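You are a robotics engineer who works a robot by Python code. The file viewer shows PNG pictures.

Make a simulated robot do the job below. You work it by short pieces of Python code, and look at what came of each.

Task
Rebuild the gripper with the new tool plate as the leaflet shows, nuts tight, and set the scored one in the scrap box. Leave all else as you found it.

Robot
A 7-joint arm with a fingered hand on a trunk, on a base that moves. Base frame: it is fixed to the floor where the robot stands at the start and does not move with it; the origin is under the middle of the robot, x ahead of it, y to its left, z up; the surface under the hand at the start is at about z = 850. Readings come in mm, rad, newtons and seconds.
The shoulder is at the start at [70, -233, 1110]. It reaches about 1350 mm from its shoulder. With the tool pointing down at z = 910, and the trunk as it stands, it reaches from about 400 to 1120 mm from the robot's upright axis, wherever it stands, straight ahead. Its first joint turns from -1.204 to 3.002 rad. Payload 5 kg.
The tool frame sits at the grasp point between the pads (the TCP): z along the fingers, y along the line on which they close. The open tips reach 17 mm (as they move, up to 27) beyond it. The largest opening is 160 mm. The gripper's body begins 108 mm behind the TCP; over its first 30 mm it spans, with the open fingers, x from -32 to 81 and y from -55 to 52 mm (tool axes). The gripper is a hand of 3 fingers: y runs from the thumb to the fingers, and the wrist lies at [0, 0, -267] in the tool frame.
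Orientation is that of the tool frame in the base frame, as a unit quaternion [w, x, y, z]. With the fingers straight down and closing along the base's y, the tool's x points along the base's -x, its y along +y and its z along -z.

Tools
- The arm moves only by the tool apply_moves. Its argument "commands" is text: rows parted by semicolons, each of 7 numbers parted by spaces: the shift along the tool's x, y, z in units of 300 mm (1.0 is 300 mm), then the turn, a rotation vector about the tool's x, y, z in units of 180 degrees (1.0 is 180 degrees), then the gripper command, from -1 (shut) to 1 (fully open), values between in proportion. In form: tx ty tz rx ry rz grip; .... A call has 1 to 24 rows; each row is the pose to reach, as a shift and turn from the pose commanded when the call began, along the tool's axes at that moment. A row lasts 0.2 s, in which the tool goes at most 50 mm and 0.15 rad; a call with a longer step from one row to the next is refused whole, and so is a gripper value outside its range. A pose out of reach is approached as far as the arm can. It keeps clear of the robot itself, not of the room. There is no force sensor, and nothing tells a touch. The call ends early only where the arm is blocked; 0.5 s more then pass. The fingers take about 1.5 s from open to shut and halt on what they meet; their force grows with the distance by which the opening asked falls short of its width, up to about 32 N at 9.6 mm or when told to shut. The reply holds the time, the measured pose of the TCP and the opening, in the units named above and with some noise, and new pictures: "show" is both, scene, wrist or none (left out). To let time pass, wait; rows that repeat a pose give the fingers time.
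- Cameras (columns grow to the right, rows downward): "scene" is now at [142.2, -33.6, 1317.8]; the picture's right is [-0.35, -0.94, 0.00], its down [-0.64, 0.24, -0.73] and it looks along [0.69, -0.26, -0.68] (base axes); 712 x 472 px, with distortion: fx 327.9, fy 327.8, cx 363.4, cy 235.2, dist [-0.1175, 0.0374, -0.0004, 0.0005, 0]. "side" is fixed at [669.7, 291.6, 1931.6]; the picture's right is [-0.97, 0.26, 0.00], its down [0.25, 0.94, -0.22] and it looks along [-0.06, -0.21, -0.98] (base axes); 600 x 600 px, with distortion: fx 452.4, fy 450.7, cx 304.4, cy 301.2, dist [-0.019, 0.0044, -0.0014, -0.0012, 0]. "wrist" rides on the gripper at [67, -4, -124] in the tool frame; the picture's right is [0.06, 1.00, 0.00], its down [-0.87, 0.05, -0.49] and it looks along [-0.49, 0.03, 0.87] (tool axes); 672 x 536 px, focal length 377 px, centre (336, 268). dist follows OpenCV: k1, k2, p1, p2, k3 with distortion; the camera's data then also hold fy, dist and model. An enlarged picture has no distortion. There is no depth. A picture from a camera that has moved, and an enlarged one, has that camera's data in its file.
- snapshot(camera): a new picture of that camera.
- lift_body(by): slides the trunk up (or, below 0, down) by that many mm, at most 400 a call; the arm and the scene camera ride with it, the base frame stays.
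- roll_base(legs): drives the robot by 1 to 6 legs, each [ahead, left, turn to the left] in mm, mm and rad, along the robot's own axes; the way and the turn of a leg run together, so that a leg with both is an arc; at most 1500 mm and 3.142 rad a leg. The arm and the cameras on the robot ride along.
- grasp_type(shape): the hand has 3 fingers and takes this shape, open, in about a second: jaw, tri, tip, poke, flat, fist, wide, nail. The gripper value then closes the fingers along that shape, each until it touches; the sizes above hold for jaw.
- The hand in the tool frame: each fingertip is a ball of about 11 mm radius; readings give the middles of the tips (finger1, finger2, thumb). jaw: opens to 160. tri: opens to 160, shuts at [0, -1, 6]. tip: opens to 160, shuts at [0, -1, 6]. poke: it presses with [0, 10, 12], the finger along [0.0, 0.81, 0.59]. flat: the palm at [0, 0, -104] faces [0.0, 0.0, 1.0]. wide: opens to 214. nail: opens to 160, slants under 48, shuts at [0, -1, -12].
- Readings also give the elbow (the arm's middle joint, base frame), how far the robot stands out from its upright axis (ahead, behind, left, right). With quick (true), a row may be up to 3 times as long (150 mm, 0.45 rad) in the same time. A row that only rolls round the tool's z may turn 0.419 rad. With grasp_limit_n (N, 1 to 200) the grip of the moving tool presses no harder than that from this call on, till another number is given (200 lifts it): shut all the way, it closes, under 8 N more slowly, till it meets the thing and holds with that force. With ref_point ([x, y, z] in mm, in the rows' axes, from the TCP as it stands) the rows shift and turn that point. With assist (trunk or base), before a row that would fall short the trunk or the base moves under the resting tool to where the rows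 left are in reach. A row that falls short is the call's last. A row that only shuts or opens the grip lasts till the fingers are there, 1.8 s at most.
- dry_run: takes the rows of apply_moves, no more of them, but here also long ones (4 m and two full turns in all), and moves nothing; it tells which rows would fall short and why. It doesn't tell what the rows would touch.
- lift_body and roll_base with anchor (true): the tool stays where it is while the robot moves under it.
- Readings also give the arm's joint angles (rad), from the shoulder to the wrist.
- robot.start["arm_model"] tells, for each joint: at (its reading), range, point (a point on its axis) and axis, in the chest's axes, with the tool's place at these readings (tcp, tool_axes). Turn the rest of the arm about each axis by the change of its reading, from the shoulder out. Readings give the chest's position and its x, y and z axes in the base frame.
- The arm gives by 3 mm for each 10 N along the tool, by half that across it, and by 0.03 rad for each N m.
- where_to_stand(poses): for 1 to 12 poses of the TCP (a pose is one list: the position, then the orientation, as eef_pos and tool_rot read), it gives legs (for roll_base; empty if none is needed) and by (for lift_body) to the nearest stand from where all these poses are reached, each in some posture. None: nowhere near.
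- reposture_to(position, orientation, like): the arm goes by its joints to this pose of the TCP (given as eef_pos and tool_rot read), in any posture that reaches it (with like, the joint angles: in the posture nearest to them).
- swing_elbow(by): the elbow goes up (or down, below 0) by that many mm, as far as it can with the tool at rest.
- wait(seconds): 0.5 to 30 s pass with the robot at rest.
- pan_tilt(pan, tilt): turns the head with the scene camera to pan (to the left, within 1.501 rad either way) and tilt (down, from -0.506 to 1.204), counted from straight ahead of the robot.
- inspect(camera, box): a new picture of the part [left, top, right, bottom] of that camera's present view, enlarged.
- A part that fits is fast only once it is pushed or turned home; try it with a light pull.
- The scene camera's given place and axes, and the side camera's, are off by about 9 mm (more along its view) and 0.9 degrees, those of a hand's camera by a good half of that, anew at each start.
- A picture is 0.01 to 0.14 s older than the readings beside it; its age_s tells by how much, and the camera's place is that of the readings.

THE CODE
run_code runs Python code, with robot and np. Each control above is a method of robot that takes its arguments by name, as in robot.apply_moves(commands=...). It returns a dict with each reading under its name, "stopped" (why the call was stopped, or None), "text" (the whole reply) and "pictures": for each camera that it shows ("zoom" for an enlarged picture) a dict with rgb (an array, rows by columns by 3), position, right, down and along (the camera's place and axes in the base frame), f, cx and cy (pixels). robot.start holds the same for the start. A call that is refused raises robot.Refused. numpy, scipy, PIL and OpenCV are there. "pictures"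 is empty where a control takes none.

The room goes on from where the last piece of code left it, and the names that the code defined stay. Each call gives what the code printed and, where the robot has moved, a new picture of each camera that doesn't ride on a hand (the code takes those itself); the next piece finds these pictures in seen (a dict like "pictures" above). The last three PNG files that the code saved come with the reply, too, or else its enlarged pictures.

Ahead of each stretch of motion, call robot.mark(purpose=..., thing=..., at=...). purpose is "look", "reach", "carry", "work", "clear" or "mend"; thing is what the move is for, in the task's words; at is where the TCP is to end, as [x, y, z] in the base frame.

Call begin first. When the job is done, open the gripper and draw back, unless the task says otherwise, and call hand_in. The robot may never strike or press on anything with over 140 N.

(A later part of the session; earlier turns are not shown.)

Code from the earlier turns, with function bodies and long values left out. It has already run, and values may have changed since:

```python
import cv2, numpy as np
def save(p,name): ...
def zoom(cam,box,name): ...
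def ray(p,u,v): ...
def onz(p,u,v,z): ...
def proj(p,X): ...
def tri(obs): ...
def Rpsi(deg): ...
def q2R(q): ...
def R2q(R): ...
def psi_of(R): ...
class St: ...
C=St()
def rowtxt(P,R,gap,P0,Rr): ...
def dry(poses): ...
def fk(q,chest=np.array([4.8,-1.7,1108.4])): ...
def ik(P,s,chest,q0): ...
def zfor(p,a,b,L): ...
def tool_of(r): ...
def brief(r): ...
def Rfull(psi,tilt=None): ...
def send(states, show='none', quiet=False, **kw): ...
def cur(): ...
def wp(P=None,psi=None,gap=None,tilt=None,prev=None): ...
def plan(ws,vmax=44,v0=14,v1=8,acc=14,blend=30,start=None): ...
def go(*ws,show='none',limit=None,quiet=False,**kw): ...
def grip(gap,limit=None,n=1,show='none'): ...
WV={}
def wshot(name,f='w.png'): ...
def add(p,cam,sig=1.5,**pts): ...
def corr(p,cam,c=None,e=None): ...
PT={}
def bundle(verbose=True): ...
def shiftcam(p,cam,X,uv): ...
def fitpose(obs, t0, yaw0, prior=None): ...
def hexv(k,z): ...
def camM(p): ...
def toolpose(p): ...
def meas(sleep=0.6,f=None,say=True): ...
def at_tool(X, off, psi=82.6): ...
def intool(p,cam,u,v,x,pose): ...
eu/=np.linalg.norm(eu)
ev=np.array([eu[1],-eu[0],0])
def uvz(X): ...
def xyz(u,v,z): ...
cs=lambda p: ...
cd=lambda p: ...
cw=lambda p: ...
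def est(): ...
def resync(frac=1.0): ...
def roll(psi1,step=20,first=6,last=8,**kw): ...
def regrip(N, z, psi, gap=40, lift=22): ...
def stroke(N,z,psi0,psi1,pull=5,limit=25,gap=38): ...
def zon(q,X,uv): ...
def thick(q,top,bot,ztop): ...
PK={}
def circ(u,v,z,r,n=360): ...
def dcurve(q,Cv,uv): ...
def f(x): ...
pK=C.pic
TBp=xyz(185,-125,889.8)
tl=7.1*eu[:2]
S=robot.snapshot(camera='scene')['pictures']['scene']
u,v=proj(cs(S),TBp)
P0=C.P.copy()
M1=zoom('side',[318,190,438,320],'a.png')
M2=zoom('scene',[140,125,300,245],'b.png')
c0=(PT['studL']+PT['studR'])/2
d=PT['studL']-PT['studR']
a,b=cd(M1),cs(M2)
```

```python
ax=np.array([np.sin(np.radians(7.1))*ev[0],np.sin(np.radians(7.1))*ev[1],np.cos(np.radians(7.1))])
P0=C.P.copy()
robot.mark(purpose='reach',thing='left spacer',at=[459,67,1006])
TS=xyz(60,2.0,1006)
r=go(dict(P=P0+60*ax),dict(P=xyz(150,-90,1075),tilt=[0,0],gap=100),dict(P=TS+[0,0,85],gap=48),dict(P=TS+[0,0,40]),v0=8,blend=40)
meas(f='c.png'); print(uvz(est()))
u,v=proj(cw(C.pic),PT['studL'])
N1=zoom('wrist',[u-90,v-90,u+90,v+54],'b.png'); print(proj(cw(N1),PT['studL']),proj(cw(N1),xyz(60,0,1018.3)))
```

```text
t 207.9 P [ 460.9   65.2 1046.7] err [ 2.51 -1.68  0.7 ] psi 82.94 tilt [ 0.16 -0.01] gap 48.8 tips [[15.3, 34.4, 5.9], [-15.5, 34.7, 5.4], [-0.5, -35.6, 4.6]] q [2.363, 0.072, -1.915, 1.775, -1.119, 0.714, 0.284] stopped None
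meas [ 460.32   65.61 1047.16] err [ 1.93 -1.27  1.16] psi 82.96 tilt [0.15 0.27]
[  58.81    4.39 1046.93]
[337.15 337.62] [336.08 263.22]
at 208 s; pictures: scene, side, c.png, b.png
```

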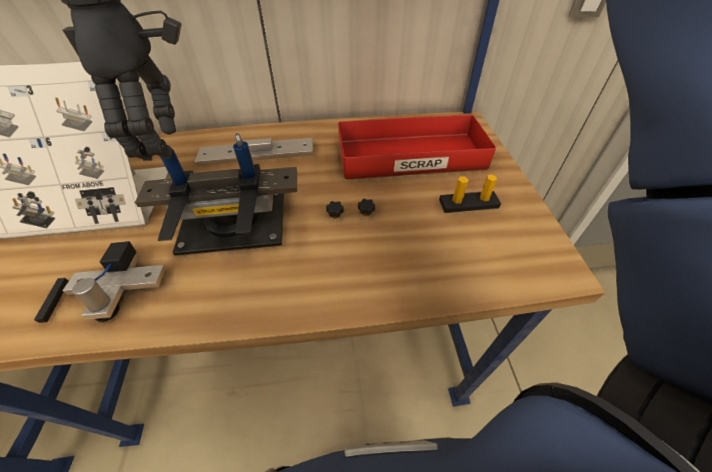

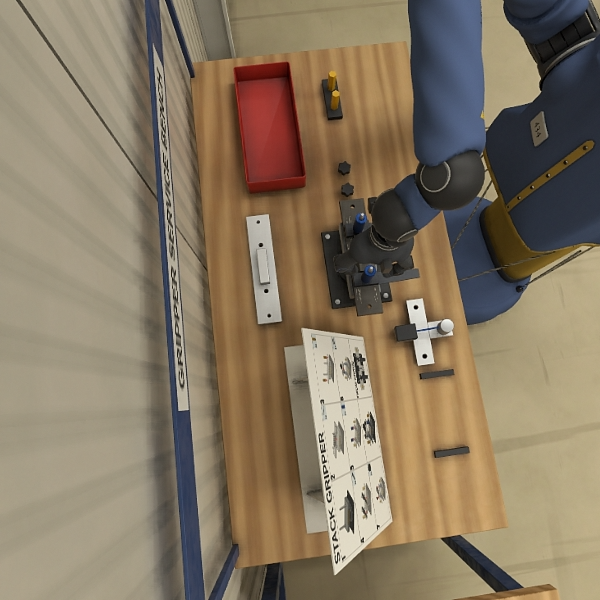

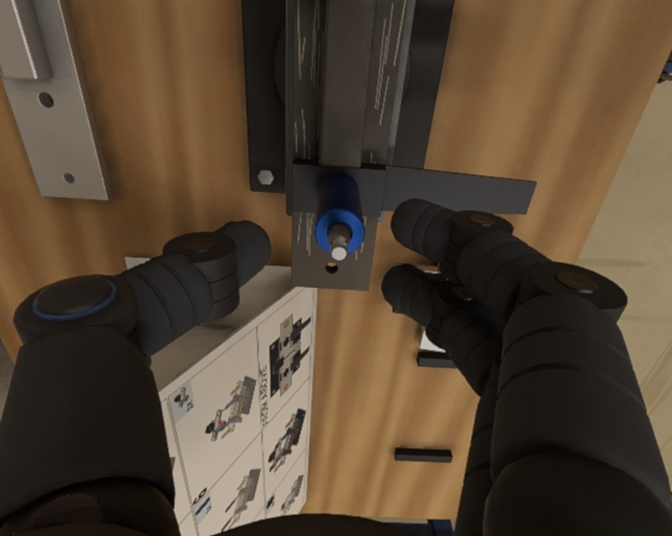

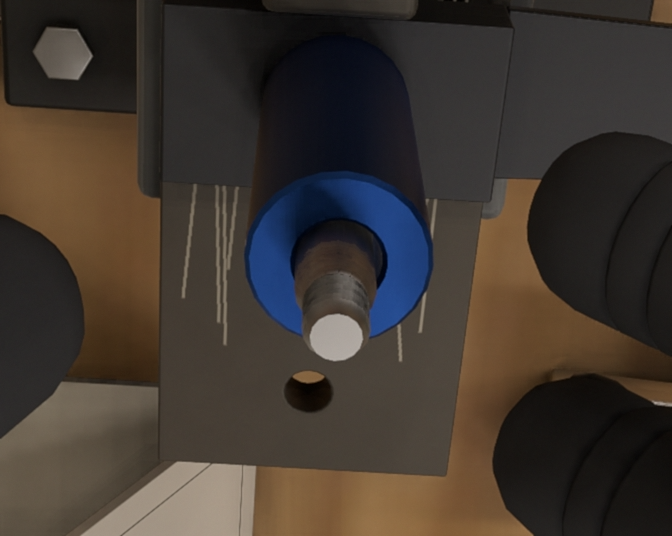

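```python
add(N1,'wrist',1.5,studL=(336,337),boltBL=(63,53))
C.P=C.P+[1.5,-1.4,0]
TS=xyz(59.8,2.2,1006)
r=go(dict(P=TS,gap=42),v0=10,v1=5,acc=8); meas(); print(uvz(est()))
r=grip(0,limit=14); meas(f='c.png'); print(uvz(est())); SP0=dict(P=est().copy(),tips=r['fingertips'])
N2=zoom('wrist',[250,190,430,334],'b.png')
```

```text
t 209.1 P [ 458.4   68.4 1005. ] err [-0.16  1.74 -1.  ] psi 82.94 tilt [0.1  0.24] gap 42.0 tips [[14.4, 32.1, 5.9], [-14.5, 33.0, 7.3], [0.4, -32.6, 5.2]] q [2.32, 0.065, -1.93, 1.808, -1.086, 0.653, 0.323] stopped None
meas [ 457.92   67.19 1005.04] err [-0.64  0.53 -0.96] psi 82.91 tilt [0.05 0.2 ]
[  60.88    1.66 1005.02]
t 210.9 P [ 458.7   68.6 1005.2] err [ 0.14  1.94 -0.8 ] psi 82.94 tilt [0.09 0.08] gap 13.9 tips [[14.8, 18.4, 6.0], [-14.8, 14.9, 6.0], [-0.4, -17.4, 4.7]] q [2.32, 0.065, -1.93, 1.808, -1.086, 0.653, 0.323] stopped None
meas [ 458.24   67.34 1005.17] err [-0.33  0.68 -0.83] psi 82.91 tilt [0.07 0.2 ]
[  61.09    1.94 1005.18]
at 211 s; pictures: scene, side, c.png, b.png
```

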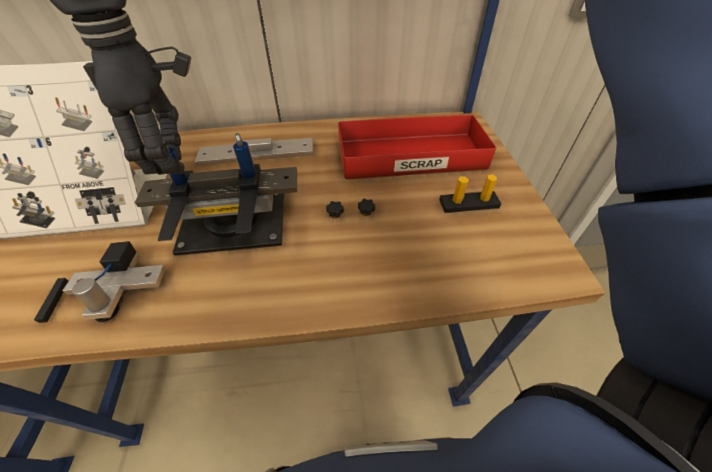

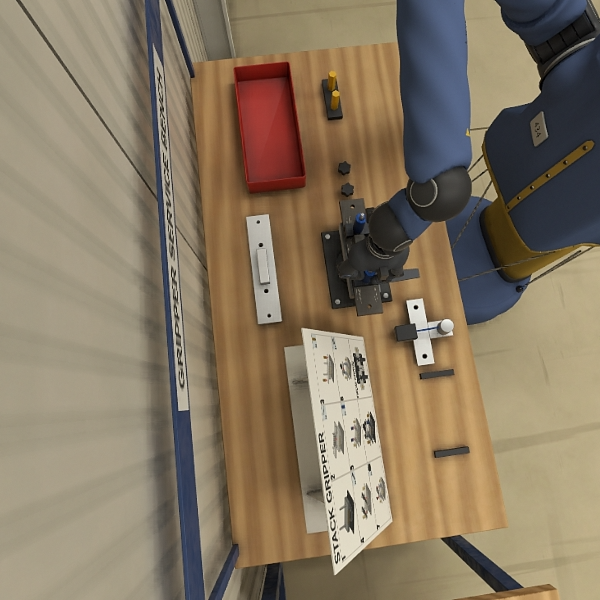

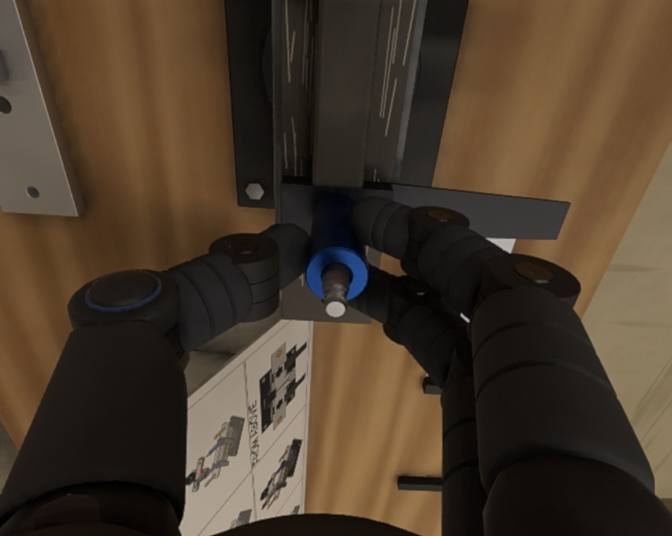

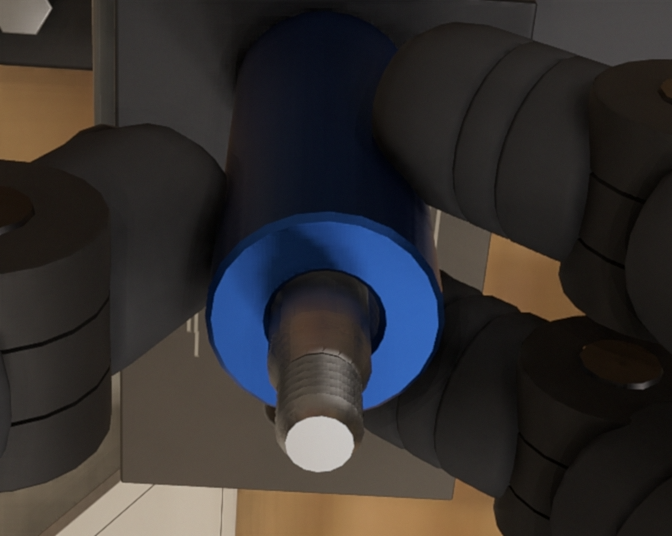

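```python
T=xyz(-383,-8,895.2)
robot.mark(purpose='carry',thing='left spacer',at=T.round().tolist())
P0=C.P.copy()
st=plan([dict(P=P0+[0,0,92])],v0=5,acc=5,vmax=18,v1=18)
st+=plan([dict(P=P0+[0,0,115]),dict(P=xyz(-150,-5,1112)),dict(P=T+[0,0,110]),dict(P=T+[0,0,5])],v0=20,blend=45,v1=5,start=st[-1])
r=send(st); meas(f='c.png')
N2=zoom('wrist',[250,190,430,334],'b.png')
```

```text
t 216.0 P [ 394.9 -371.2  902.2] err [1.21 0.28 2.  ] psi 82.94 tilt [0.09 0.08] gap 13.9 tips [[14.8, 18.4, 6.0], [-15.2, 15.0, 5.1], [0.5, -17.0, 4.0]] q [2.412, 0.815, -2.267, 2.321, -1.18, 0.374, -0.063] stopped None
meas [ 394.11 -371.71  901.15] err [ 0.42 -0.23  0.95] psi 82.92 tilt [0.14 0.2 ]
at 216 s; pictures: scene, side, c.png, b.png
```

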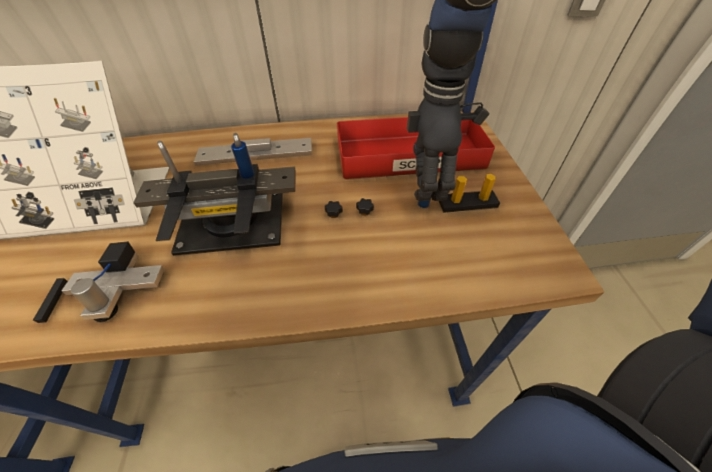

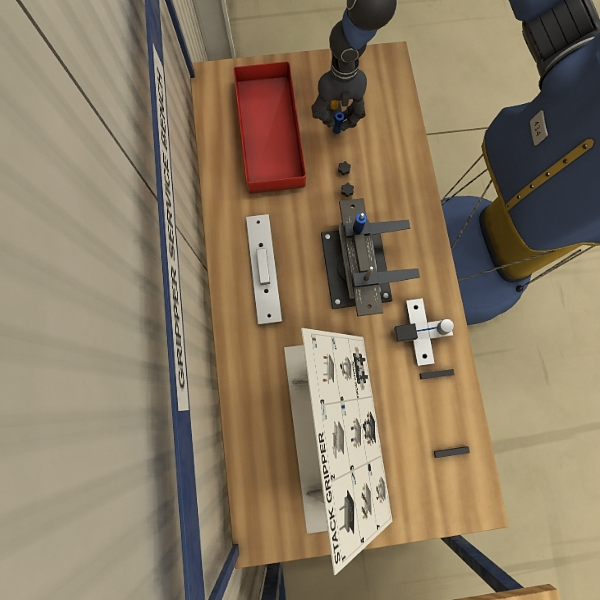

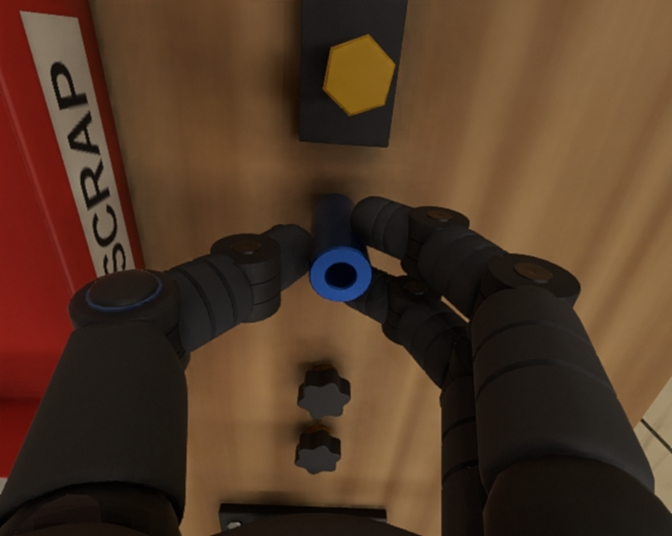

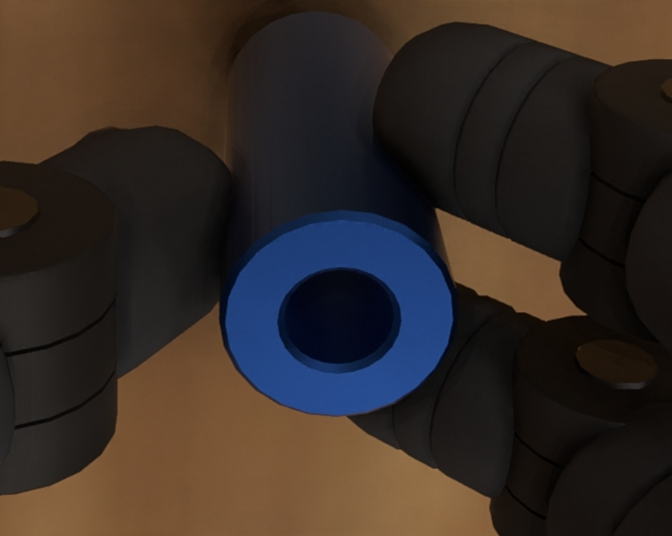

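```python
P0=C.P.copy()
r=send([wp(P0+[0,0,-d]) for d in (3.5,6,7)]); meas()
PK['spL']=(est().copy(),C.psi)
robot.mark(purpose='clear',thing='left spacer',at=(P0+[0,0,50]).round().tolist())
r=grip(44)
TS=xyz(-60,2.2,1006)
robot.mark(purpose='reach',thing='right spacer',at=TS.round().tolist())
r=go(dict(P=C.P+[0,0,80]),dict(P=xyz(-160,0,1085)),dict(P=TS+[0,0,75]),dict(P=TS+[0,0,35]),v0=8,blend=40)
meas(f='c.png'); print(uvz(est()))
u,v=proj(cw(C.pic),PT['studR'])
N1=zoom('wrist',[u-90,v-90,u+90,v+54],'b.png'); print(proj(cw(N1),PT['studR']),proj(cw(N1),xyz(-60,0,1018.3)))
```

```text
t 216.8 P [ 393.7 -371.4  894. ] err [0.01 0.08 0.8 ] psi 82.94 tilt [0.09 0.08] gap 14.0 tips [[14.8, 18.4, 6.0], [-15.2, 15.0, 5.1], [0.5, -17.0, 4.0]] q [2.4, 0.815, -2.269, 2.325, -1.176, 0.358, -0.061] stopped None
meas [ 395.09 -370.46  893.88] err [1.4  1.02 0.68] psi 82.96 tilt [0.16 0.15]
t 218.2 P [ 394.5 -371.6  893. ] err [ 0.81 -0.12 -0.2 ] psi 82.94 tilt [ 0.16 -0.01] gap 43.7 tips [[15.3, 32.4, 5.5], [-14.9, 32.1, 6.3], [-0.1, -34.4, 5.4]] q [2.398, 0.815, -2.269, 2.325, -1.176, 0.358, -0.061] stopped None
t 221.6 P [ 441.   -51.3 1041.5] err [-2.75  0.92  0.5 ] psi 82.94 tilt [0.09 0.08] gap 44.1 tips [[15.3, 32.4, 5.5], [-14.9, 32.1, 6.3], [-0.1, -34.4, 5.4]] q [2.395, 0.271, -1.948, 1.974, -1.124, 0.672, 0.258] stopped None
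meas [ 442.05  -50.73 1039.88] err [-1.7   1.49 -1.12] psi 82.93 tilt [0.08 0.23]
[ -59.08   -0.15 1040.69]
[336.39 337.98] [337.16 258.85]
at 222 s; pictures: scene, side, c.png, b.png
```

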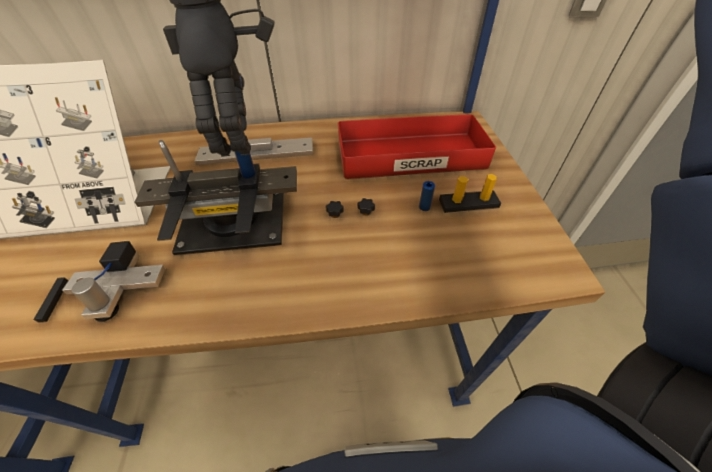

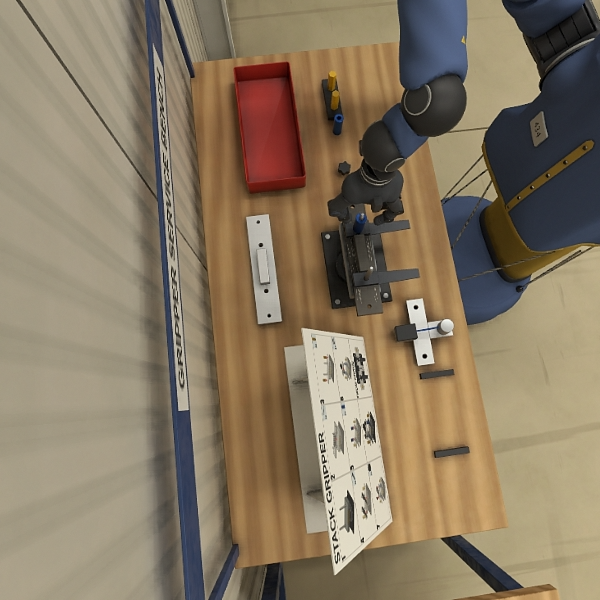

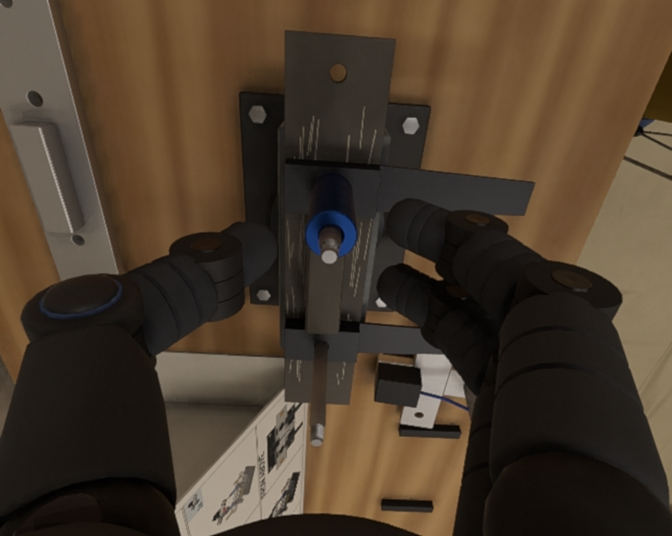

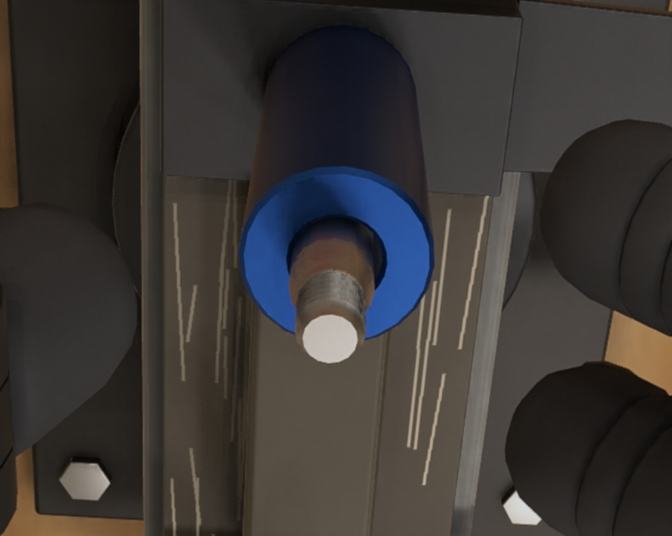

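```python
add(N1,'wrist',1.5,studR=(329.5,338.5),boltBL=(85,481))
r=go(dict(P=TS+[0.7,-0.3,0],gap=42),v0=10,v1=5,acc=8); meas(); print(uvz(est()))
r=grip(0,limit=14); meas(); print(uvz(est())); SP1=dict(P=est().copy(),tips=r['fingertips'])
N2=zoom('wrist',[250,190,430,334],'b.png')
```

```text
t 222.6 P [ 444.7  -51.9 1006.5] err [0.25 0.62 0.5 ] psi 82.94 tilt [0.09 0.08] gap 43.7 tips [[15.0, 32.3, 5.7], [-14.9, 32.1, 6.3], [-0.1, -34.4, 5.4]] q [2.36, 0.265, -1.969, 1.997, -1.094, 0.618, 0.283] stopped None
meas [ 443.55  -51.8  1006.8 ] err [-0.9   0.72  0.8 ] psi 82.94 tilt [0.1  0.22]
[ -59.59    2.53 1006.65]
t 224.3 P [ 444.8  -51.9 1006.7] err [0.35 0.62 0.7 ] psi 82.94 tilt [0.09 0.08] gap 15.5 tips [[14.7, 17.9, 6.3], [-14.3, 16.2, 6.5], [-0.4, -21.6, 4.7]] q [2.36, 0.265, -1.969, 1.997, -1.093, 0.618, 0.283] stopped None
meas [ 443.64  -51.8  1006.95] err [-0.81  0.72  0.95] psi 82.96 tilt [0.14 0.22]
[ -59.58    2.62 1006.83]
at 224 s; pictures: scene, side, b.png
```

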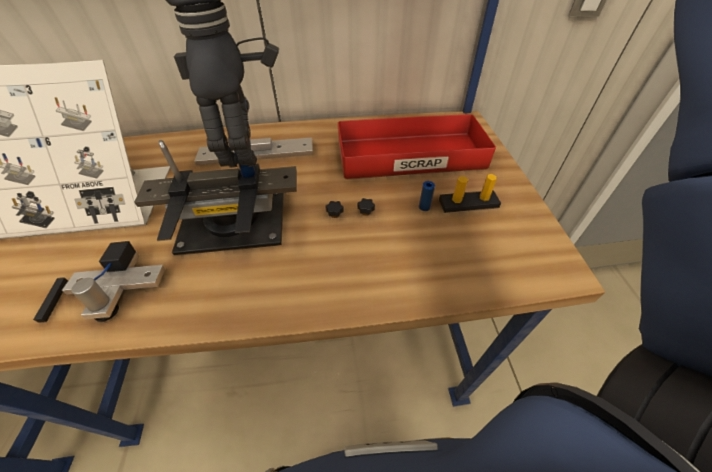

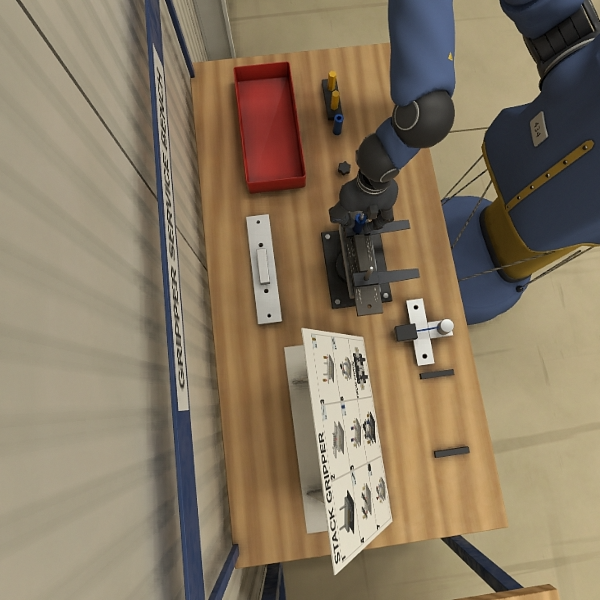

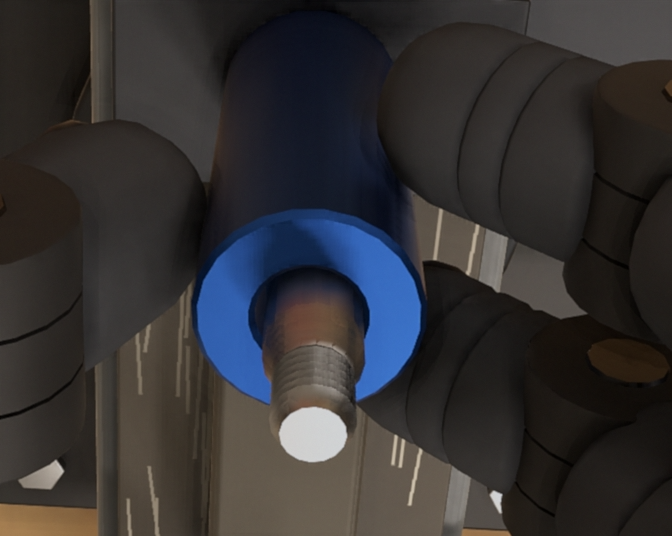

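```python
T=xyz(-323,-8,896.6)
robot.mark(purpose='carry',thing='right spacer',at=T.round().tolist())
P0=C.P.copy()
st=plan([dict(P=P0+[0,0,90])],v0=5,acc=5,vmax=18,v1=18)
st+=plan([dict(P=P0+[0,0,112]),dict(P=xyz(-200,-5,1085)),dict(P=T+[0,0,110]),dict(P=T+[0,0,5])],v0=20,blend=45,v1=5,start=st[-1])
r=send(st); meas(f='c.png')
N2=zoom('wrist',[250,190,430,334],'b.png')
```

```text
t 228.5 P [ 400.9 -311.9  898.6] err [-0.21  0.04 -3.  ] psi 82.94 tilt [0.09 0.08] gap 13.8 tips [[15.0, 16.6, 5.4], [-15.6, 14.8, 5.8], [-0.3, -18.4, 3.6]] q [2.363, 0.702, -2.206, 2.309, -1.129, 0.379, 0.052] stopped None
meas [ 401.68 -310.82  899.65] err [ 0.57  1.12 -1.95] psi 82.94 tilt [0.14 0.16]
at 229 s; pictures: scene, side, c.png, b.png
```

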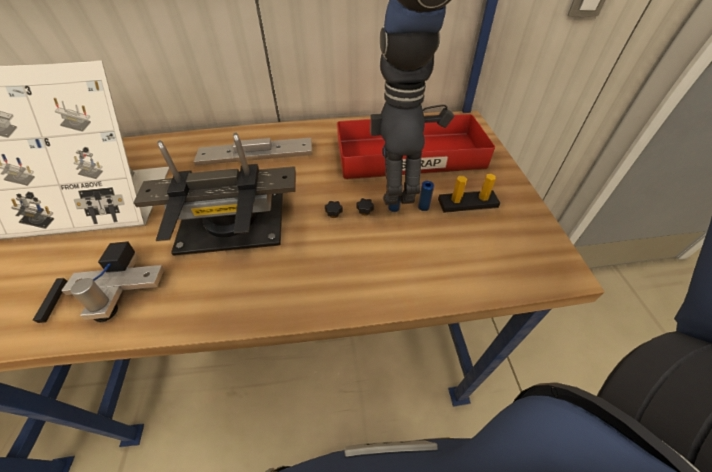

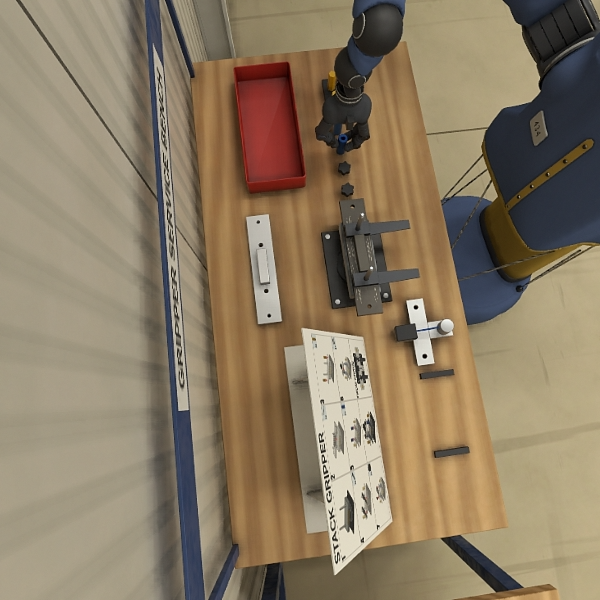

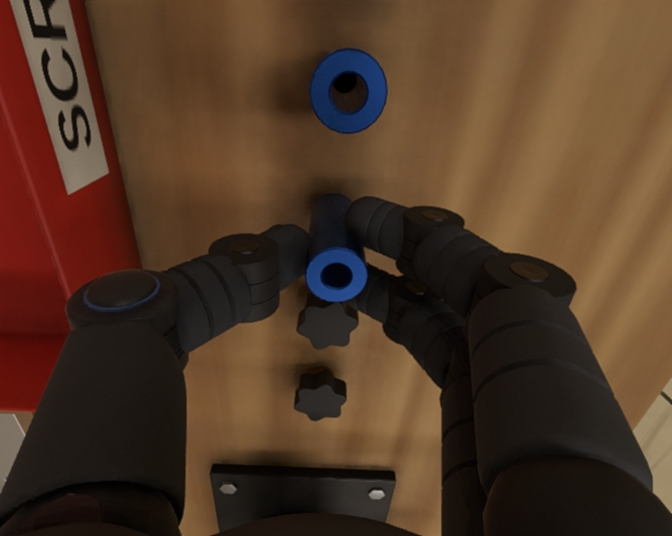

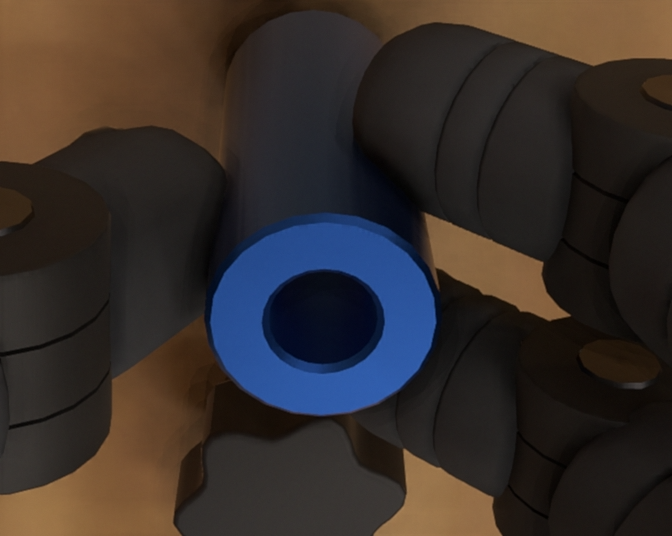

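```python
P0=C.P.copy()
r=send([wp(P0+[0,0,-d]) for d in (2.5,4.3)]); meas()
PK['spR']=(est().copy(),C.psi)
robot.mark(purpose='clear',thing='right spacer',at=(P0+[0,0,50]).round().tolist())
r=grip(44)
TF=xyz(60,0,964)
robot.mark(purpose='reach',thing='left finger',at=TF.round().tolist())
r=go(dict(P=C.P+[0,0,75]),dict(P=xyz(-200,0,1085),psi=140),dict(P=xyz(0,0,1090),psi=230,gap=70),dict(P=TF+[0,0,100],psi=262.9,gap=76),dict(P=TF+[0,0,14]),v0=8,blend=35)
meas(f='c.png'); print(uvz(est()))
O1=zoom('wrist',[200,150,480,374],'b.png')
O2=zoom('scene',[135,150,225,210],'a.png')
```

```text
t 229.2 P [ 401.9 -309.7  897.3] err [ 0.79  2.24 -0.  ] psi 82.94 tilt [0.09 0.08] gap 13.8 tips [[15.0, 16.6, 5.4], [-15.6, 14.8, 5.8], [-0.3, -18.4, 3.6]] q [2.358, 0.703, -2.208, 2.309, -1.127, 0.372, 0.052] stopped None
meas [ 401.97 -310.92  895.89] err [ 0.86  1.02 -1.41] psi 83.00 tilt [0.09 0.22]
t 230.5 P [ 402.1 -309.5  897. ] err [ 0.99  2.44 -0.3 ] psi 82.94 tilt [ 0.16 -0.01] gap 44.4 tips [[15.5, 31.8, 6.5], [-14.9, 32.5, 6.0], [0.0, -33.5, 4.5]] q [2.356, 0.702, -2.208, 2.307, -1.127, 0.37, 0.052] stopped None
t 237.2 P [454.   66.4 978.9] err [-2.4  -0.73  0.9 ] psi -97.13 tilt [-0.1  -0.24] gap 76.2 tips [[14.1, 49.8, 6.2], [-14.9, 47.7, 5.3], [-0.6, -50.0, 3.8]] q [2.475, -0.021, -2.166, 1.866, -0.726, 0.698, -2.672] stopped None
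meas [454.87  66.65 977.66] err [-1.54 -0.48 -0.34] psi -97.02 tilt [-0.07 -0.35]
[ 59.16  -1.88 978.28]
at 237 s; pictures: scene, side, c.png, b.png, a.png
```

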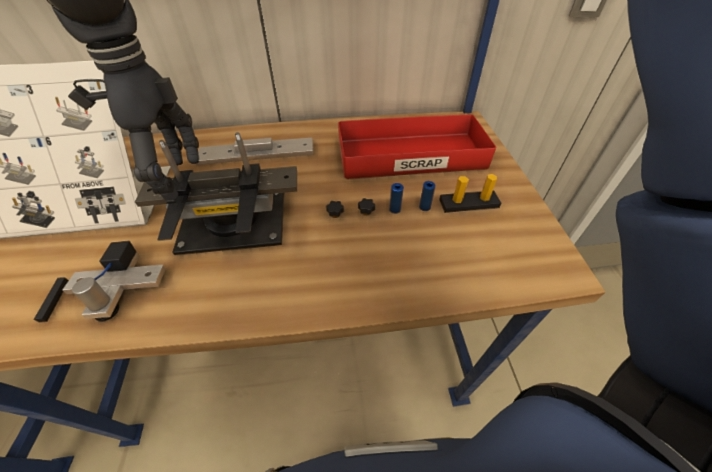

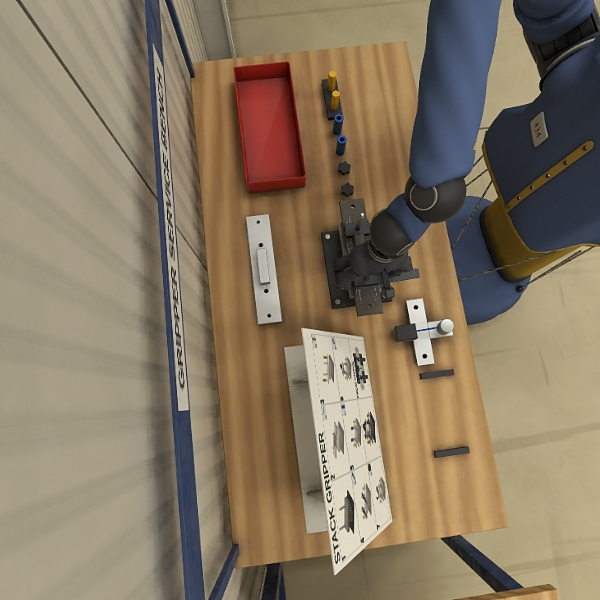

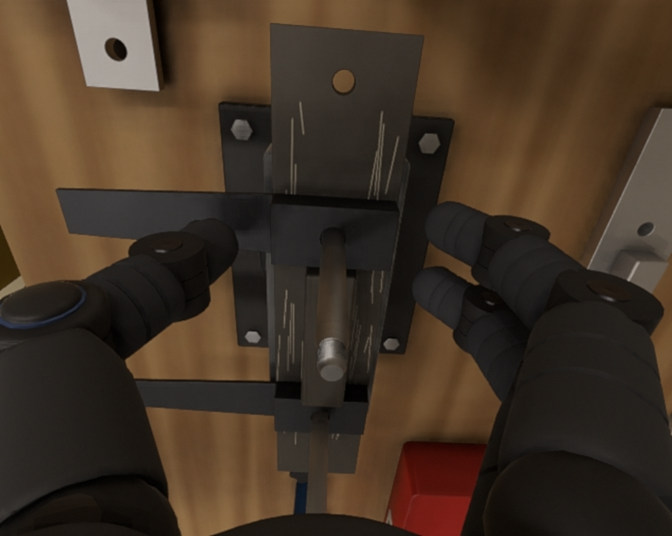

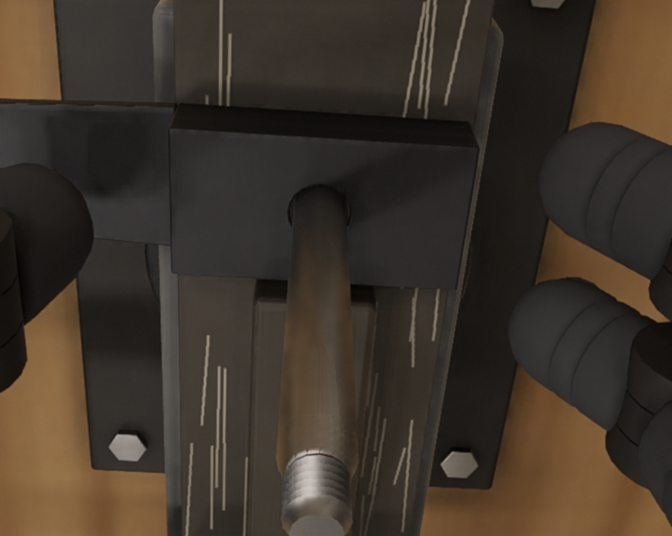

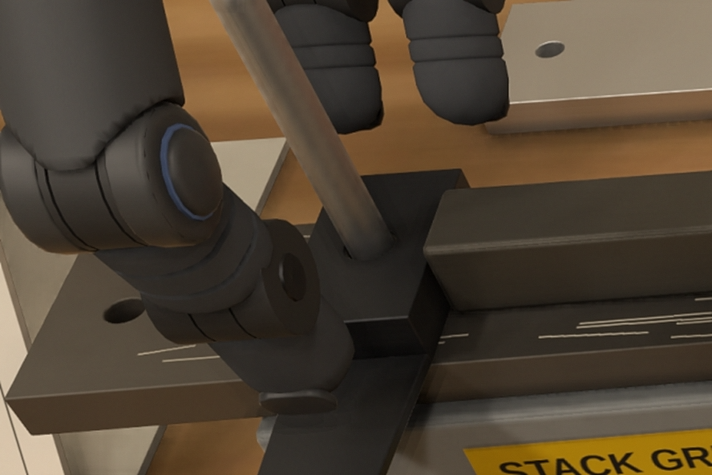

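```python
pO=C.pic
add(pO,'wrist',0.7,boltFL=(241,130),boltBL=(429,144),studL=(331.5,371),oFL=(271,24),oBL=(423,36),nsL=(646,229))
add(O1,'wrist',1.5,boltFR=(127,446),boltBR=(459,463))
bundle(False); c0=(PT['studL']+PT['studR'])/2; c0[2]=0
print(PT['studL'],PT['studR'],PT['oFL'][2],PT['nhL'][2],PT['bFL'][2])
for n,ob in dict(FL=[(cw(O1),171,127),(cs(M2),161,267),(cd(M1),303,425)],FR=[(cw(O1),172,272),(cs(O2),408,318),(cs(M2),233,262)],BR=[(cw(O1),457,289),(cs(O2),461,169),(cd(M1),184,385)]).items():
    X,e=tri(ob); print(n,uvz(X),e)
print([uvz(onz(cw(O1),*q,958.5)) for q in [(171,127),(475,148),(457,289),(172,272)]])
X=onz(cs(O2),408,318,958.5); print('blade root z',zon(cs(O2),X,(413,355)))
print(uvz(est()))
```

```text
wrist [  2.51  -1.42 -10.41] [-0.72  0.11 -0.32] [0.26 0.75 1.33]
scene [ 1.54  6.96 -7.48] [0.05 0.69 0.12] [0.92 1.37 1.21]
side [ 1.87 -2.04 -3.05] [-0.12  0.49 -0.55] [2.   1.71 2.16]
rms 0.6261317594602506 big [('scene', 'oFL', array([-0.1,  2.7])), ('scene', 'oFR', array([-0.7,  3.9])), ('wrist', 'oFL', array([1.8, 3.2]))]
[ 456.32   67.12 1038.08] [ 441.43  -51.89 1038.12] 944.5192547787922 859.098561930528 1029.9102233347492
FL [ 74.13 -27.39 958.48] [0.9, 0.6, 1.4]
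FR [ 45.35 -27.59 957.81] [0.1, 0.4, 0.4]
BR [ 45.37  27.42 958.2 ] [0.5, 0.2, 0.4]
[array([ 75.13, -27.13, 958.5 ]), array([ 74.86,  26.95, 958.5 ]), array([ 45.61,  27.89, 958.5 ]), array([ 45.68, -27.44, 958.5 ])]
blade root z (np.float64(949.2), array([11.7, -6.4]))
[ 59.14  -1.77 978.28]
at 237 s; pictures: none, as the robot has not moved
```

```python
TF=xyz(60.7,1.0,963.6)
r=go(dict(P=TF,gap=70),v0=6,v1=3,acc=4); meas(); print(uvz(est()))
O2=zoom('scene',[145,170,205,210],'a.png')
O1=zoom('wrist',[200,150,480,374],'b.png')
```

```text
t 238.1 P [456.9  66.8 966. ] err [-0.47 -0.93  2.4 ] psi -97.13 tilt [-0.09 -0.08] gap 69.6 tips [[15.3, 46.3, 6.6], [-14.4, 45.1, 6.3], [-0.8, -47.1, 5.9]] q [2.457, -0.026, -2.169, 1.866, -0.723, 0.681, -2.669] stopped None
meas [455.28  66.82 964.54] err [-2.1  -0.91  0.94] psi -97.10 tilt [-0.05 -0.16]
[ 59.63  -0.16 965.27]
at 238 s; pictures: scene, side, a.png, b.png
```

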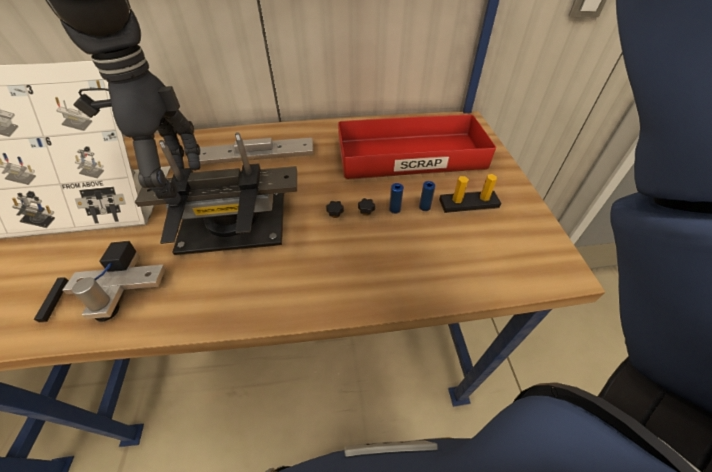

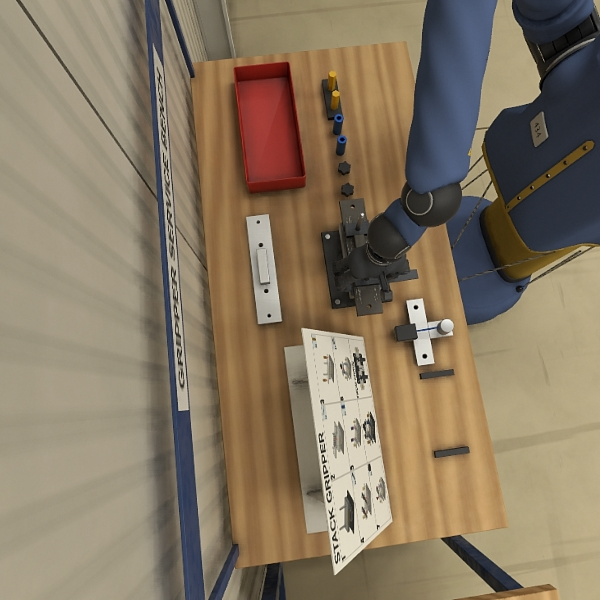

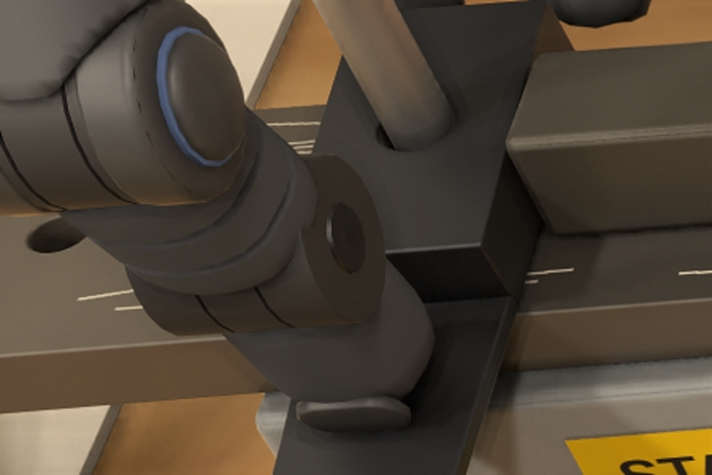

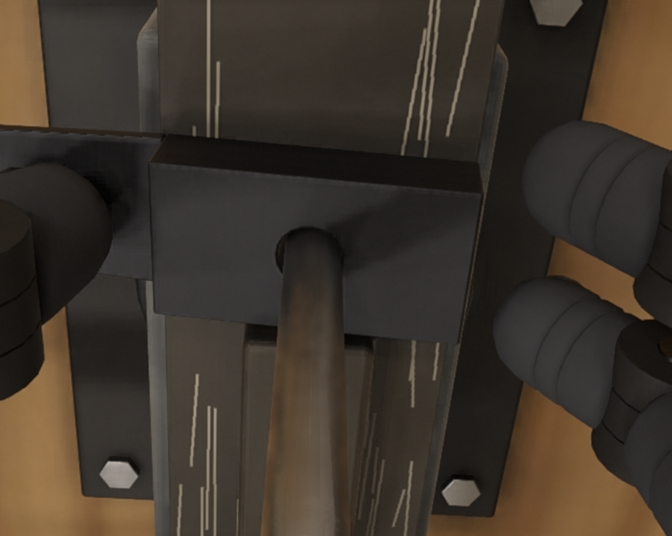

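```python
r=send([wp(C.P+[0,0,0.6],gap=0)],grasp_limit_n=20); meas(); print(uvz(est())); FK0=dict(P=est().copy(),tips=r['fingertips'])
O1=zoom('wrist',[200,150,480,374],'a.png')
robot.mark(purpose='carry',thing='left finger',at=xyz(52,-128,869).round().tolist())
P0=C.P.copy()
r=send([wp(P0+[0,0,d]) for d in (3,8,14,20)]); meas(); print(uvz(est()))
O3=zoom('wrist',[200,150,480,374],'b.png')
O2=zoom('scene',[125,150,245,250],'c.png')
```

```text
t 239.4 P [455.2  68.7 966.4] err [-2.17  0.97  2.2 ] psi -97.13 tilt [-0.07  0.25] gap 54.1 tips [[15.4, 38.7, 5.9], [-15.1, 38.9, 6.5], [0.1, -38.5, 5.5]] q [2.457, -0.026, -2.169, 1.862, -0.723, 0.688, -2.67] stopped None
meas [454.82  67.66 965.87] err [-2.55 -0.06  1.67] psi -97.01 tilt [0.03 0.05]
[ 60.86  -1.4  966.14]
t 240.6 P [454.8  69.2 985.3] err [-2.57  1.47  1.1 ] psi -96.97 tilt [-0.01 -0.16] gap 50.5 tips [[14.9, 35.8, 6.6], [-14.5, 36.1, 6.6], [0.2, -36.4, 4.5]] q [2.48, -0.019, -2.161, 1.857, -0.731, 0.71, -2.677] stopped None
meas [455.33  67.33 985.54] err [-2.04 -0.4   1.34] psi -97.08 tilt [-0.13 -0.22]
[ 60.95  -1.35 985.42]
at 241 s; pictures: scene, side, a.png, b.png, c.png
```

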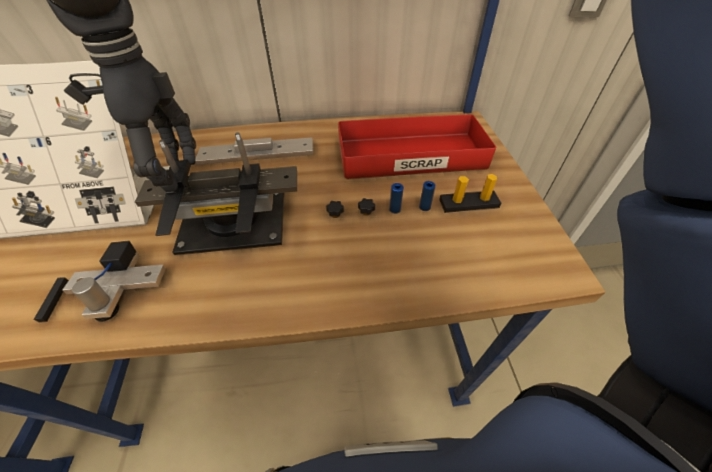

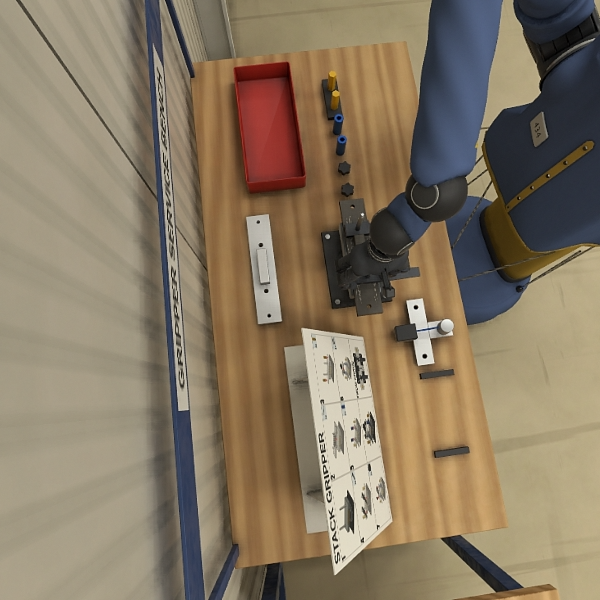

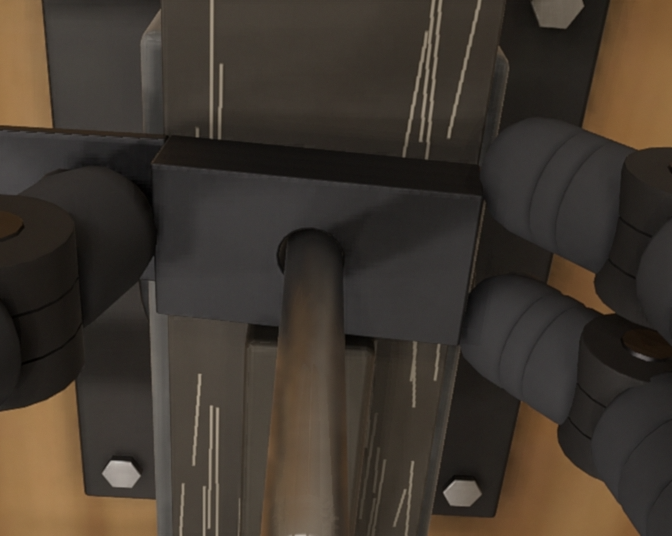

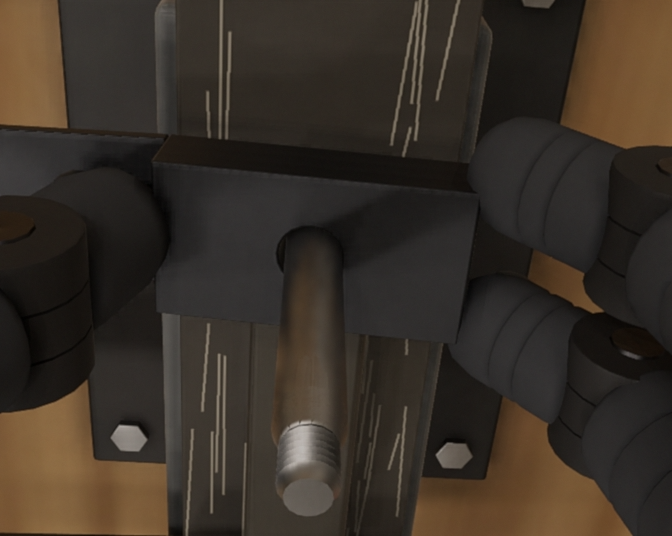

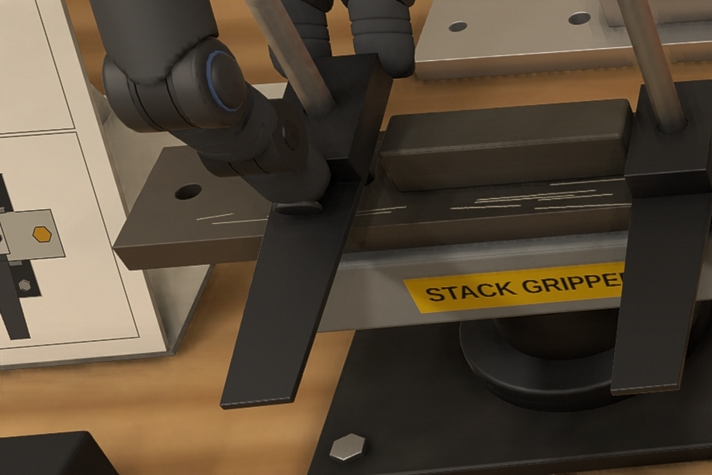

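```python
# model axes: x along v (to the back), y along u (to the left), origin under the hole
def fk_pts(): return dict(FL=[-27.5,14.7,13.7],BL=[27.5,14.7,13.7],BR=[27.5,-14.7,13.7],FR=[-27.5,-14.7,13.7],tL=[-124.7,11,2.2],tR=[-124.7,-11,2.2])
FM=fk_pts()
pW=C.pic
qs=shiftcam(O2,'scene',PT['boltFL'],(347.5,447)); qw=cw(O3)
obs=[(qw,FM['FL'],(154,161),1.5),(qw,FM['BL'],(477,194),1.5),(qw,FM['BR'],(455,341),1.5),(qw,FM['FR'],(157,311),1.5),(qs,FM['tL'],(220,404),1.5),(qs,FM['tR'],(294,398),1.5),(qs,FM['FR'],(349,158),1.5),(qs,FM['BR'],(379,54),1.5)]
t,R=fitpose(obs,xyz(60,0,965),-7.1)
print(uvz(t),'tip',uvz(t+R@FM['tL']))
```

```text
t [456.13  65.49 964.95] tilt [-1.46 -4.75] yaw -7.04 sd [0.15 0.34 0.33] [0.93 0.34 0.19] res [-1.1  0.4  1.5 -0.7 -0.1  0.2 -0.3 -0.2  0.6  0.8 -0.8 -0.   0.7 -0.5  0.6  0.1]
[ 58.32   0.04 964.95] tip [  69.14 -124.4   956.34]
at 241 s; pictures: none, as the robot has not moved
```

```python
P0=C.P.copy(); T=xyz(52,-134,868.7); tl=4.5*eu[:2]+0.5*ev[:2]
st=plan([dict(P=P0+[0,0,80])],v0=7,acc=5,vmax=16,v1=16)
st+=plan([dict(P=P0+[0,0,98]),dict(P=xyz(54,-130,1070),tilt=tl),dict(P=T+[0,0,90]),dict(P=T+[0,0,6])],v0=16,acc=8,vmax=34,blend=40,v1=5,start=st[-1])
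r=send(st); meas(); print(uvz(est()))
O3=zoom('wrist',[200,150,480,374],'b.png')
u,v=proj(cs(seen['scene']),T); O2=zoom('scene',[u-70,v-35,u+80,v+65],'c.png')
```

```text
t 244.8 P [323.9  75.1 878.3] err [ 1.57 -0.69  3.6 ] psi -96.72 tilt [0.73 4.18] gap 0.1 tips [[15.2, 8.7, 5.0], [-15.0, 5.8, 2.8], [-0.3, -7.6, 3.5]] q [2.368, -0.037, -2.073, 2.093, -0.677, 0.508, -2.449] stopped None
meas [325.03  73.95 879.43] err [ 2.69 -1.84  4.73] psi -96.83 tilt [0.81 3.98]
[  51.01 -131.73  878.87]
at 245 s; pictures: scene, side, b.png, c.png
```

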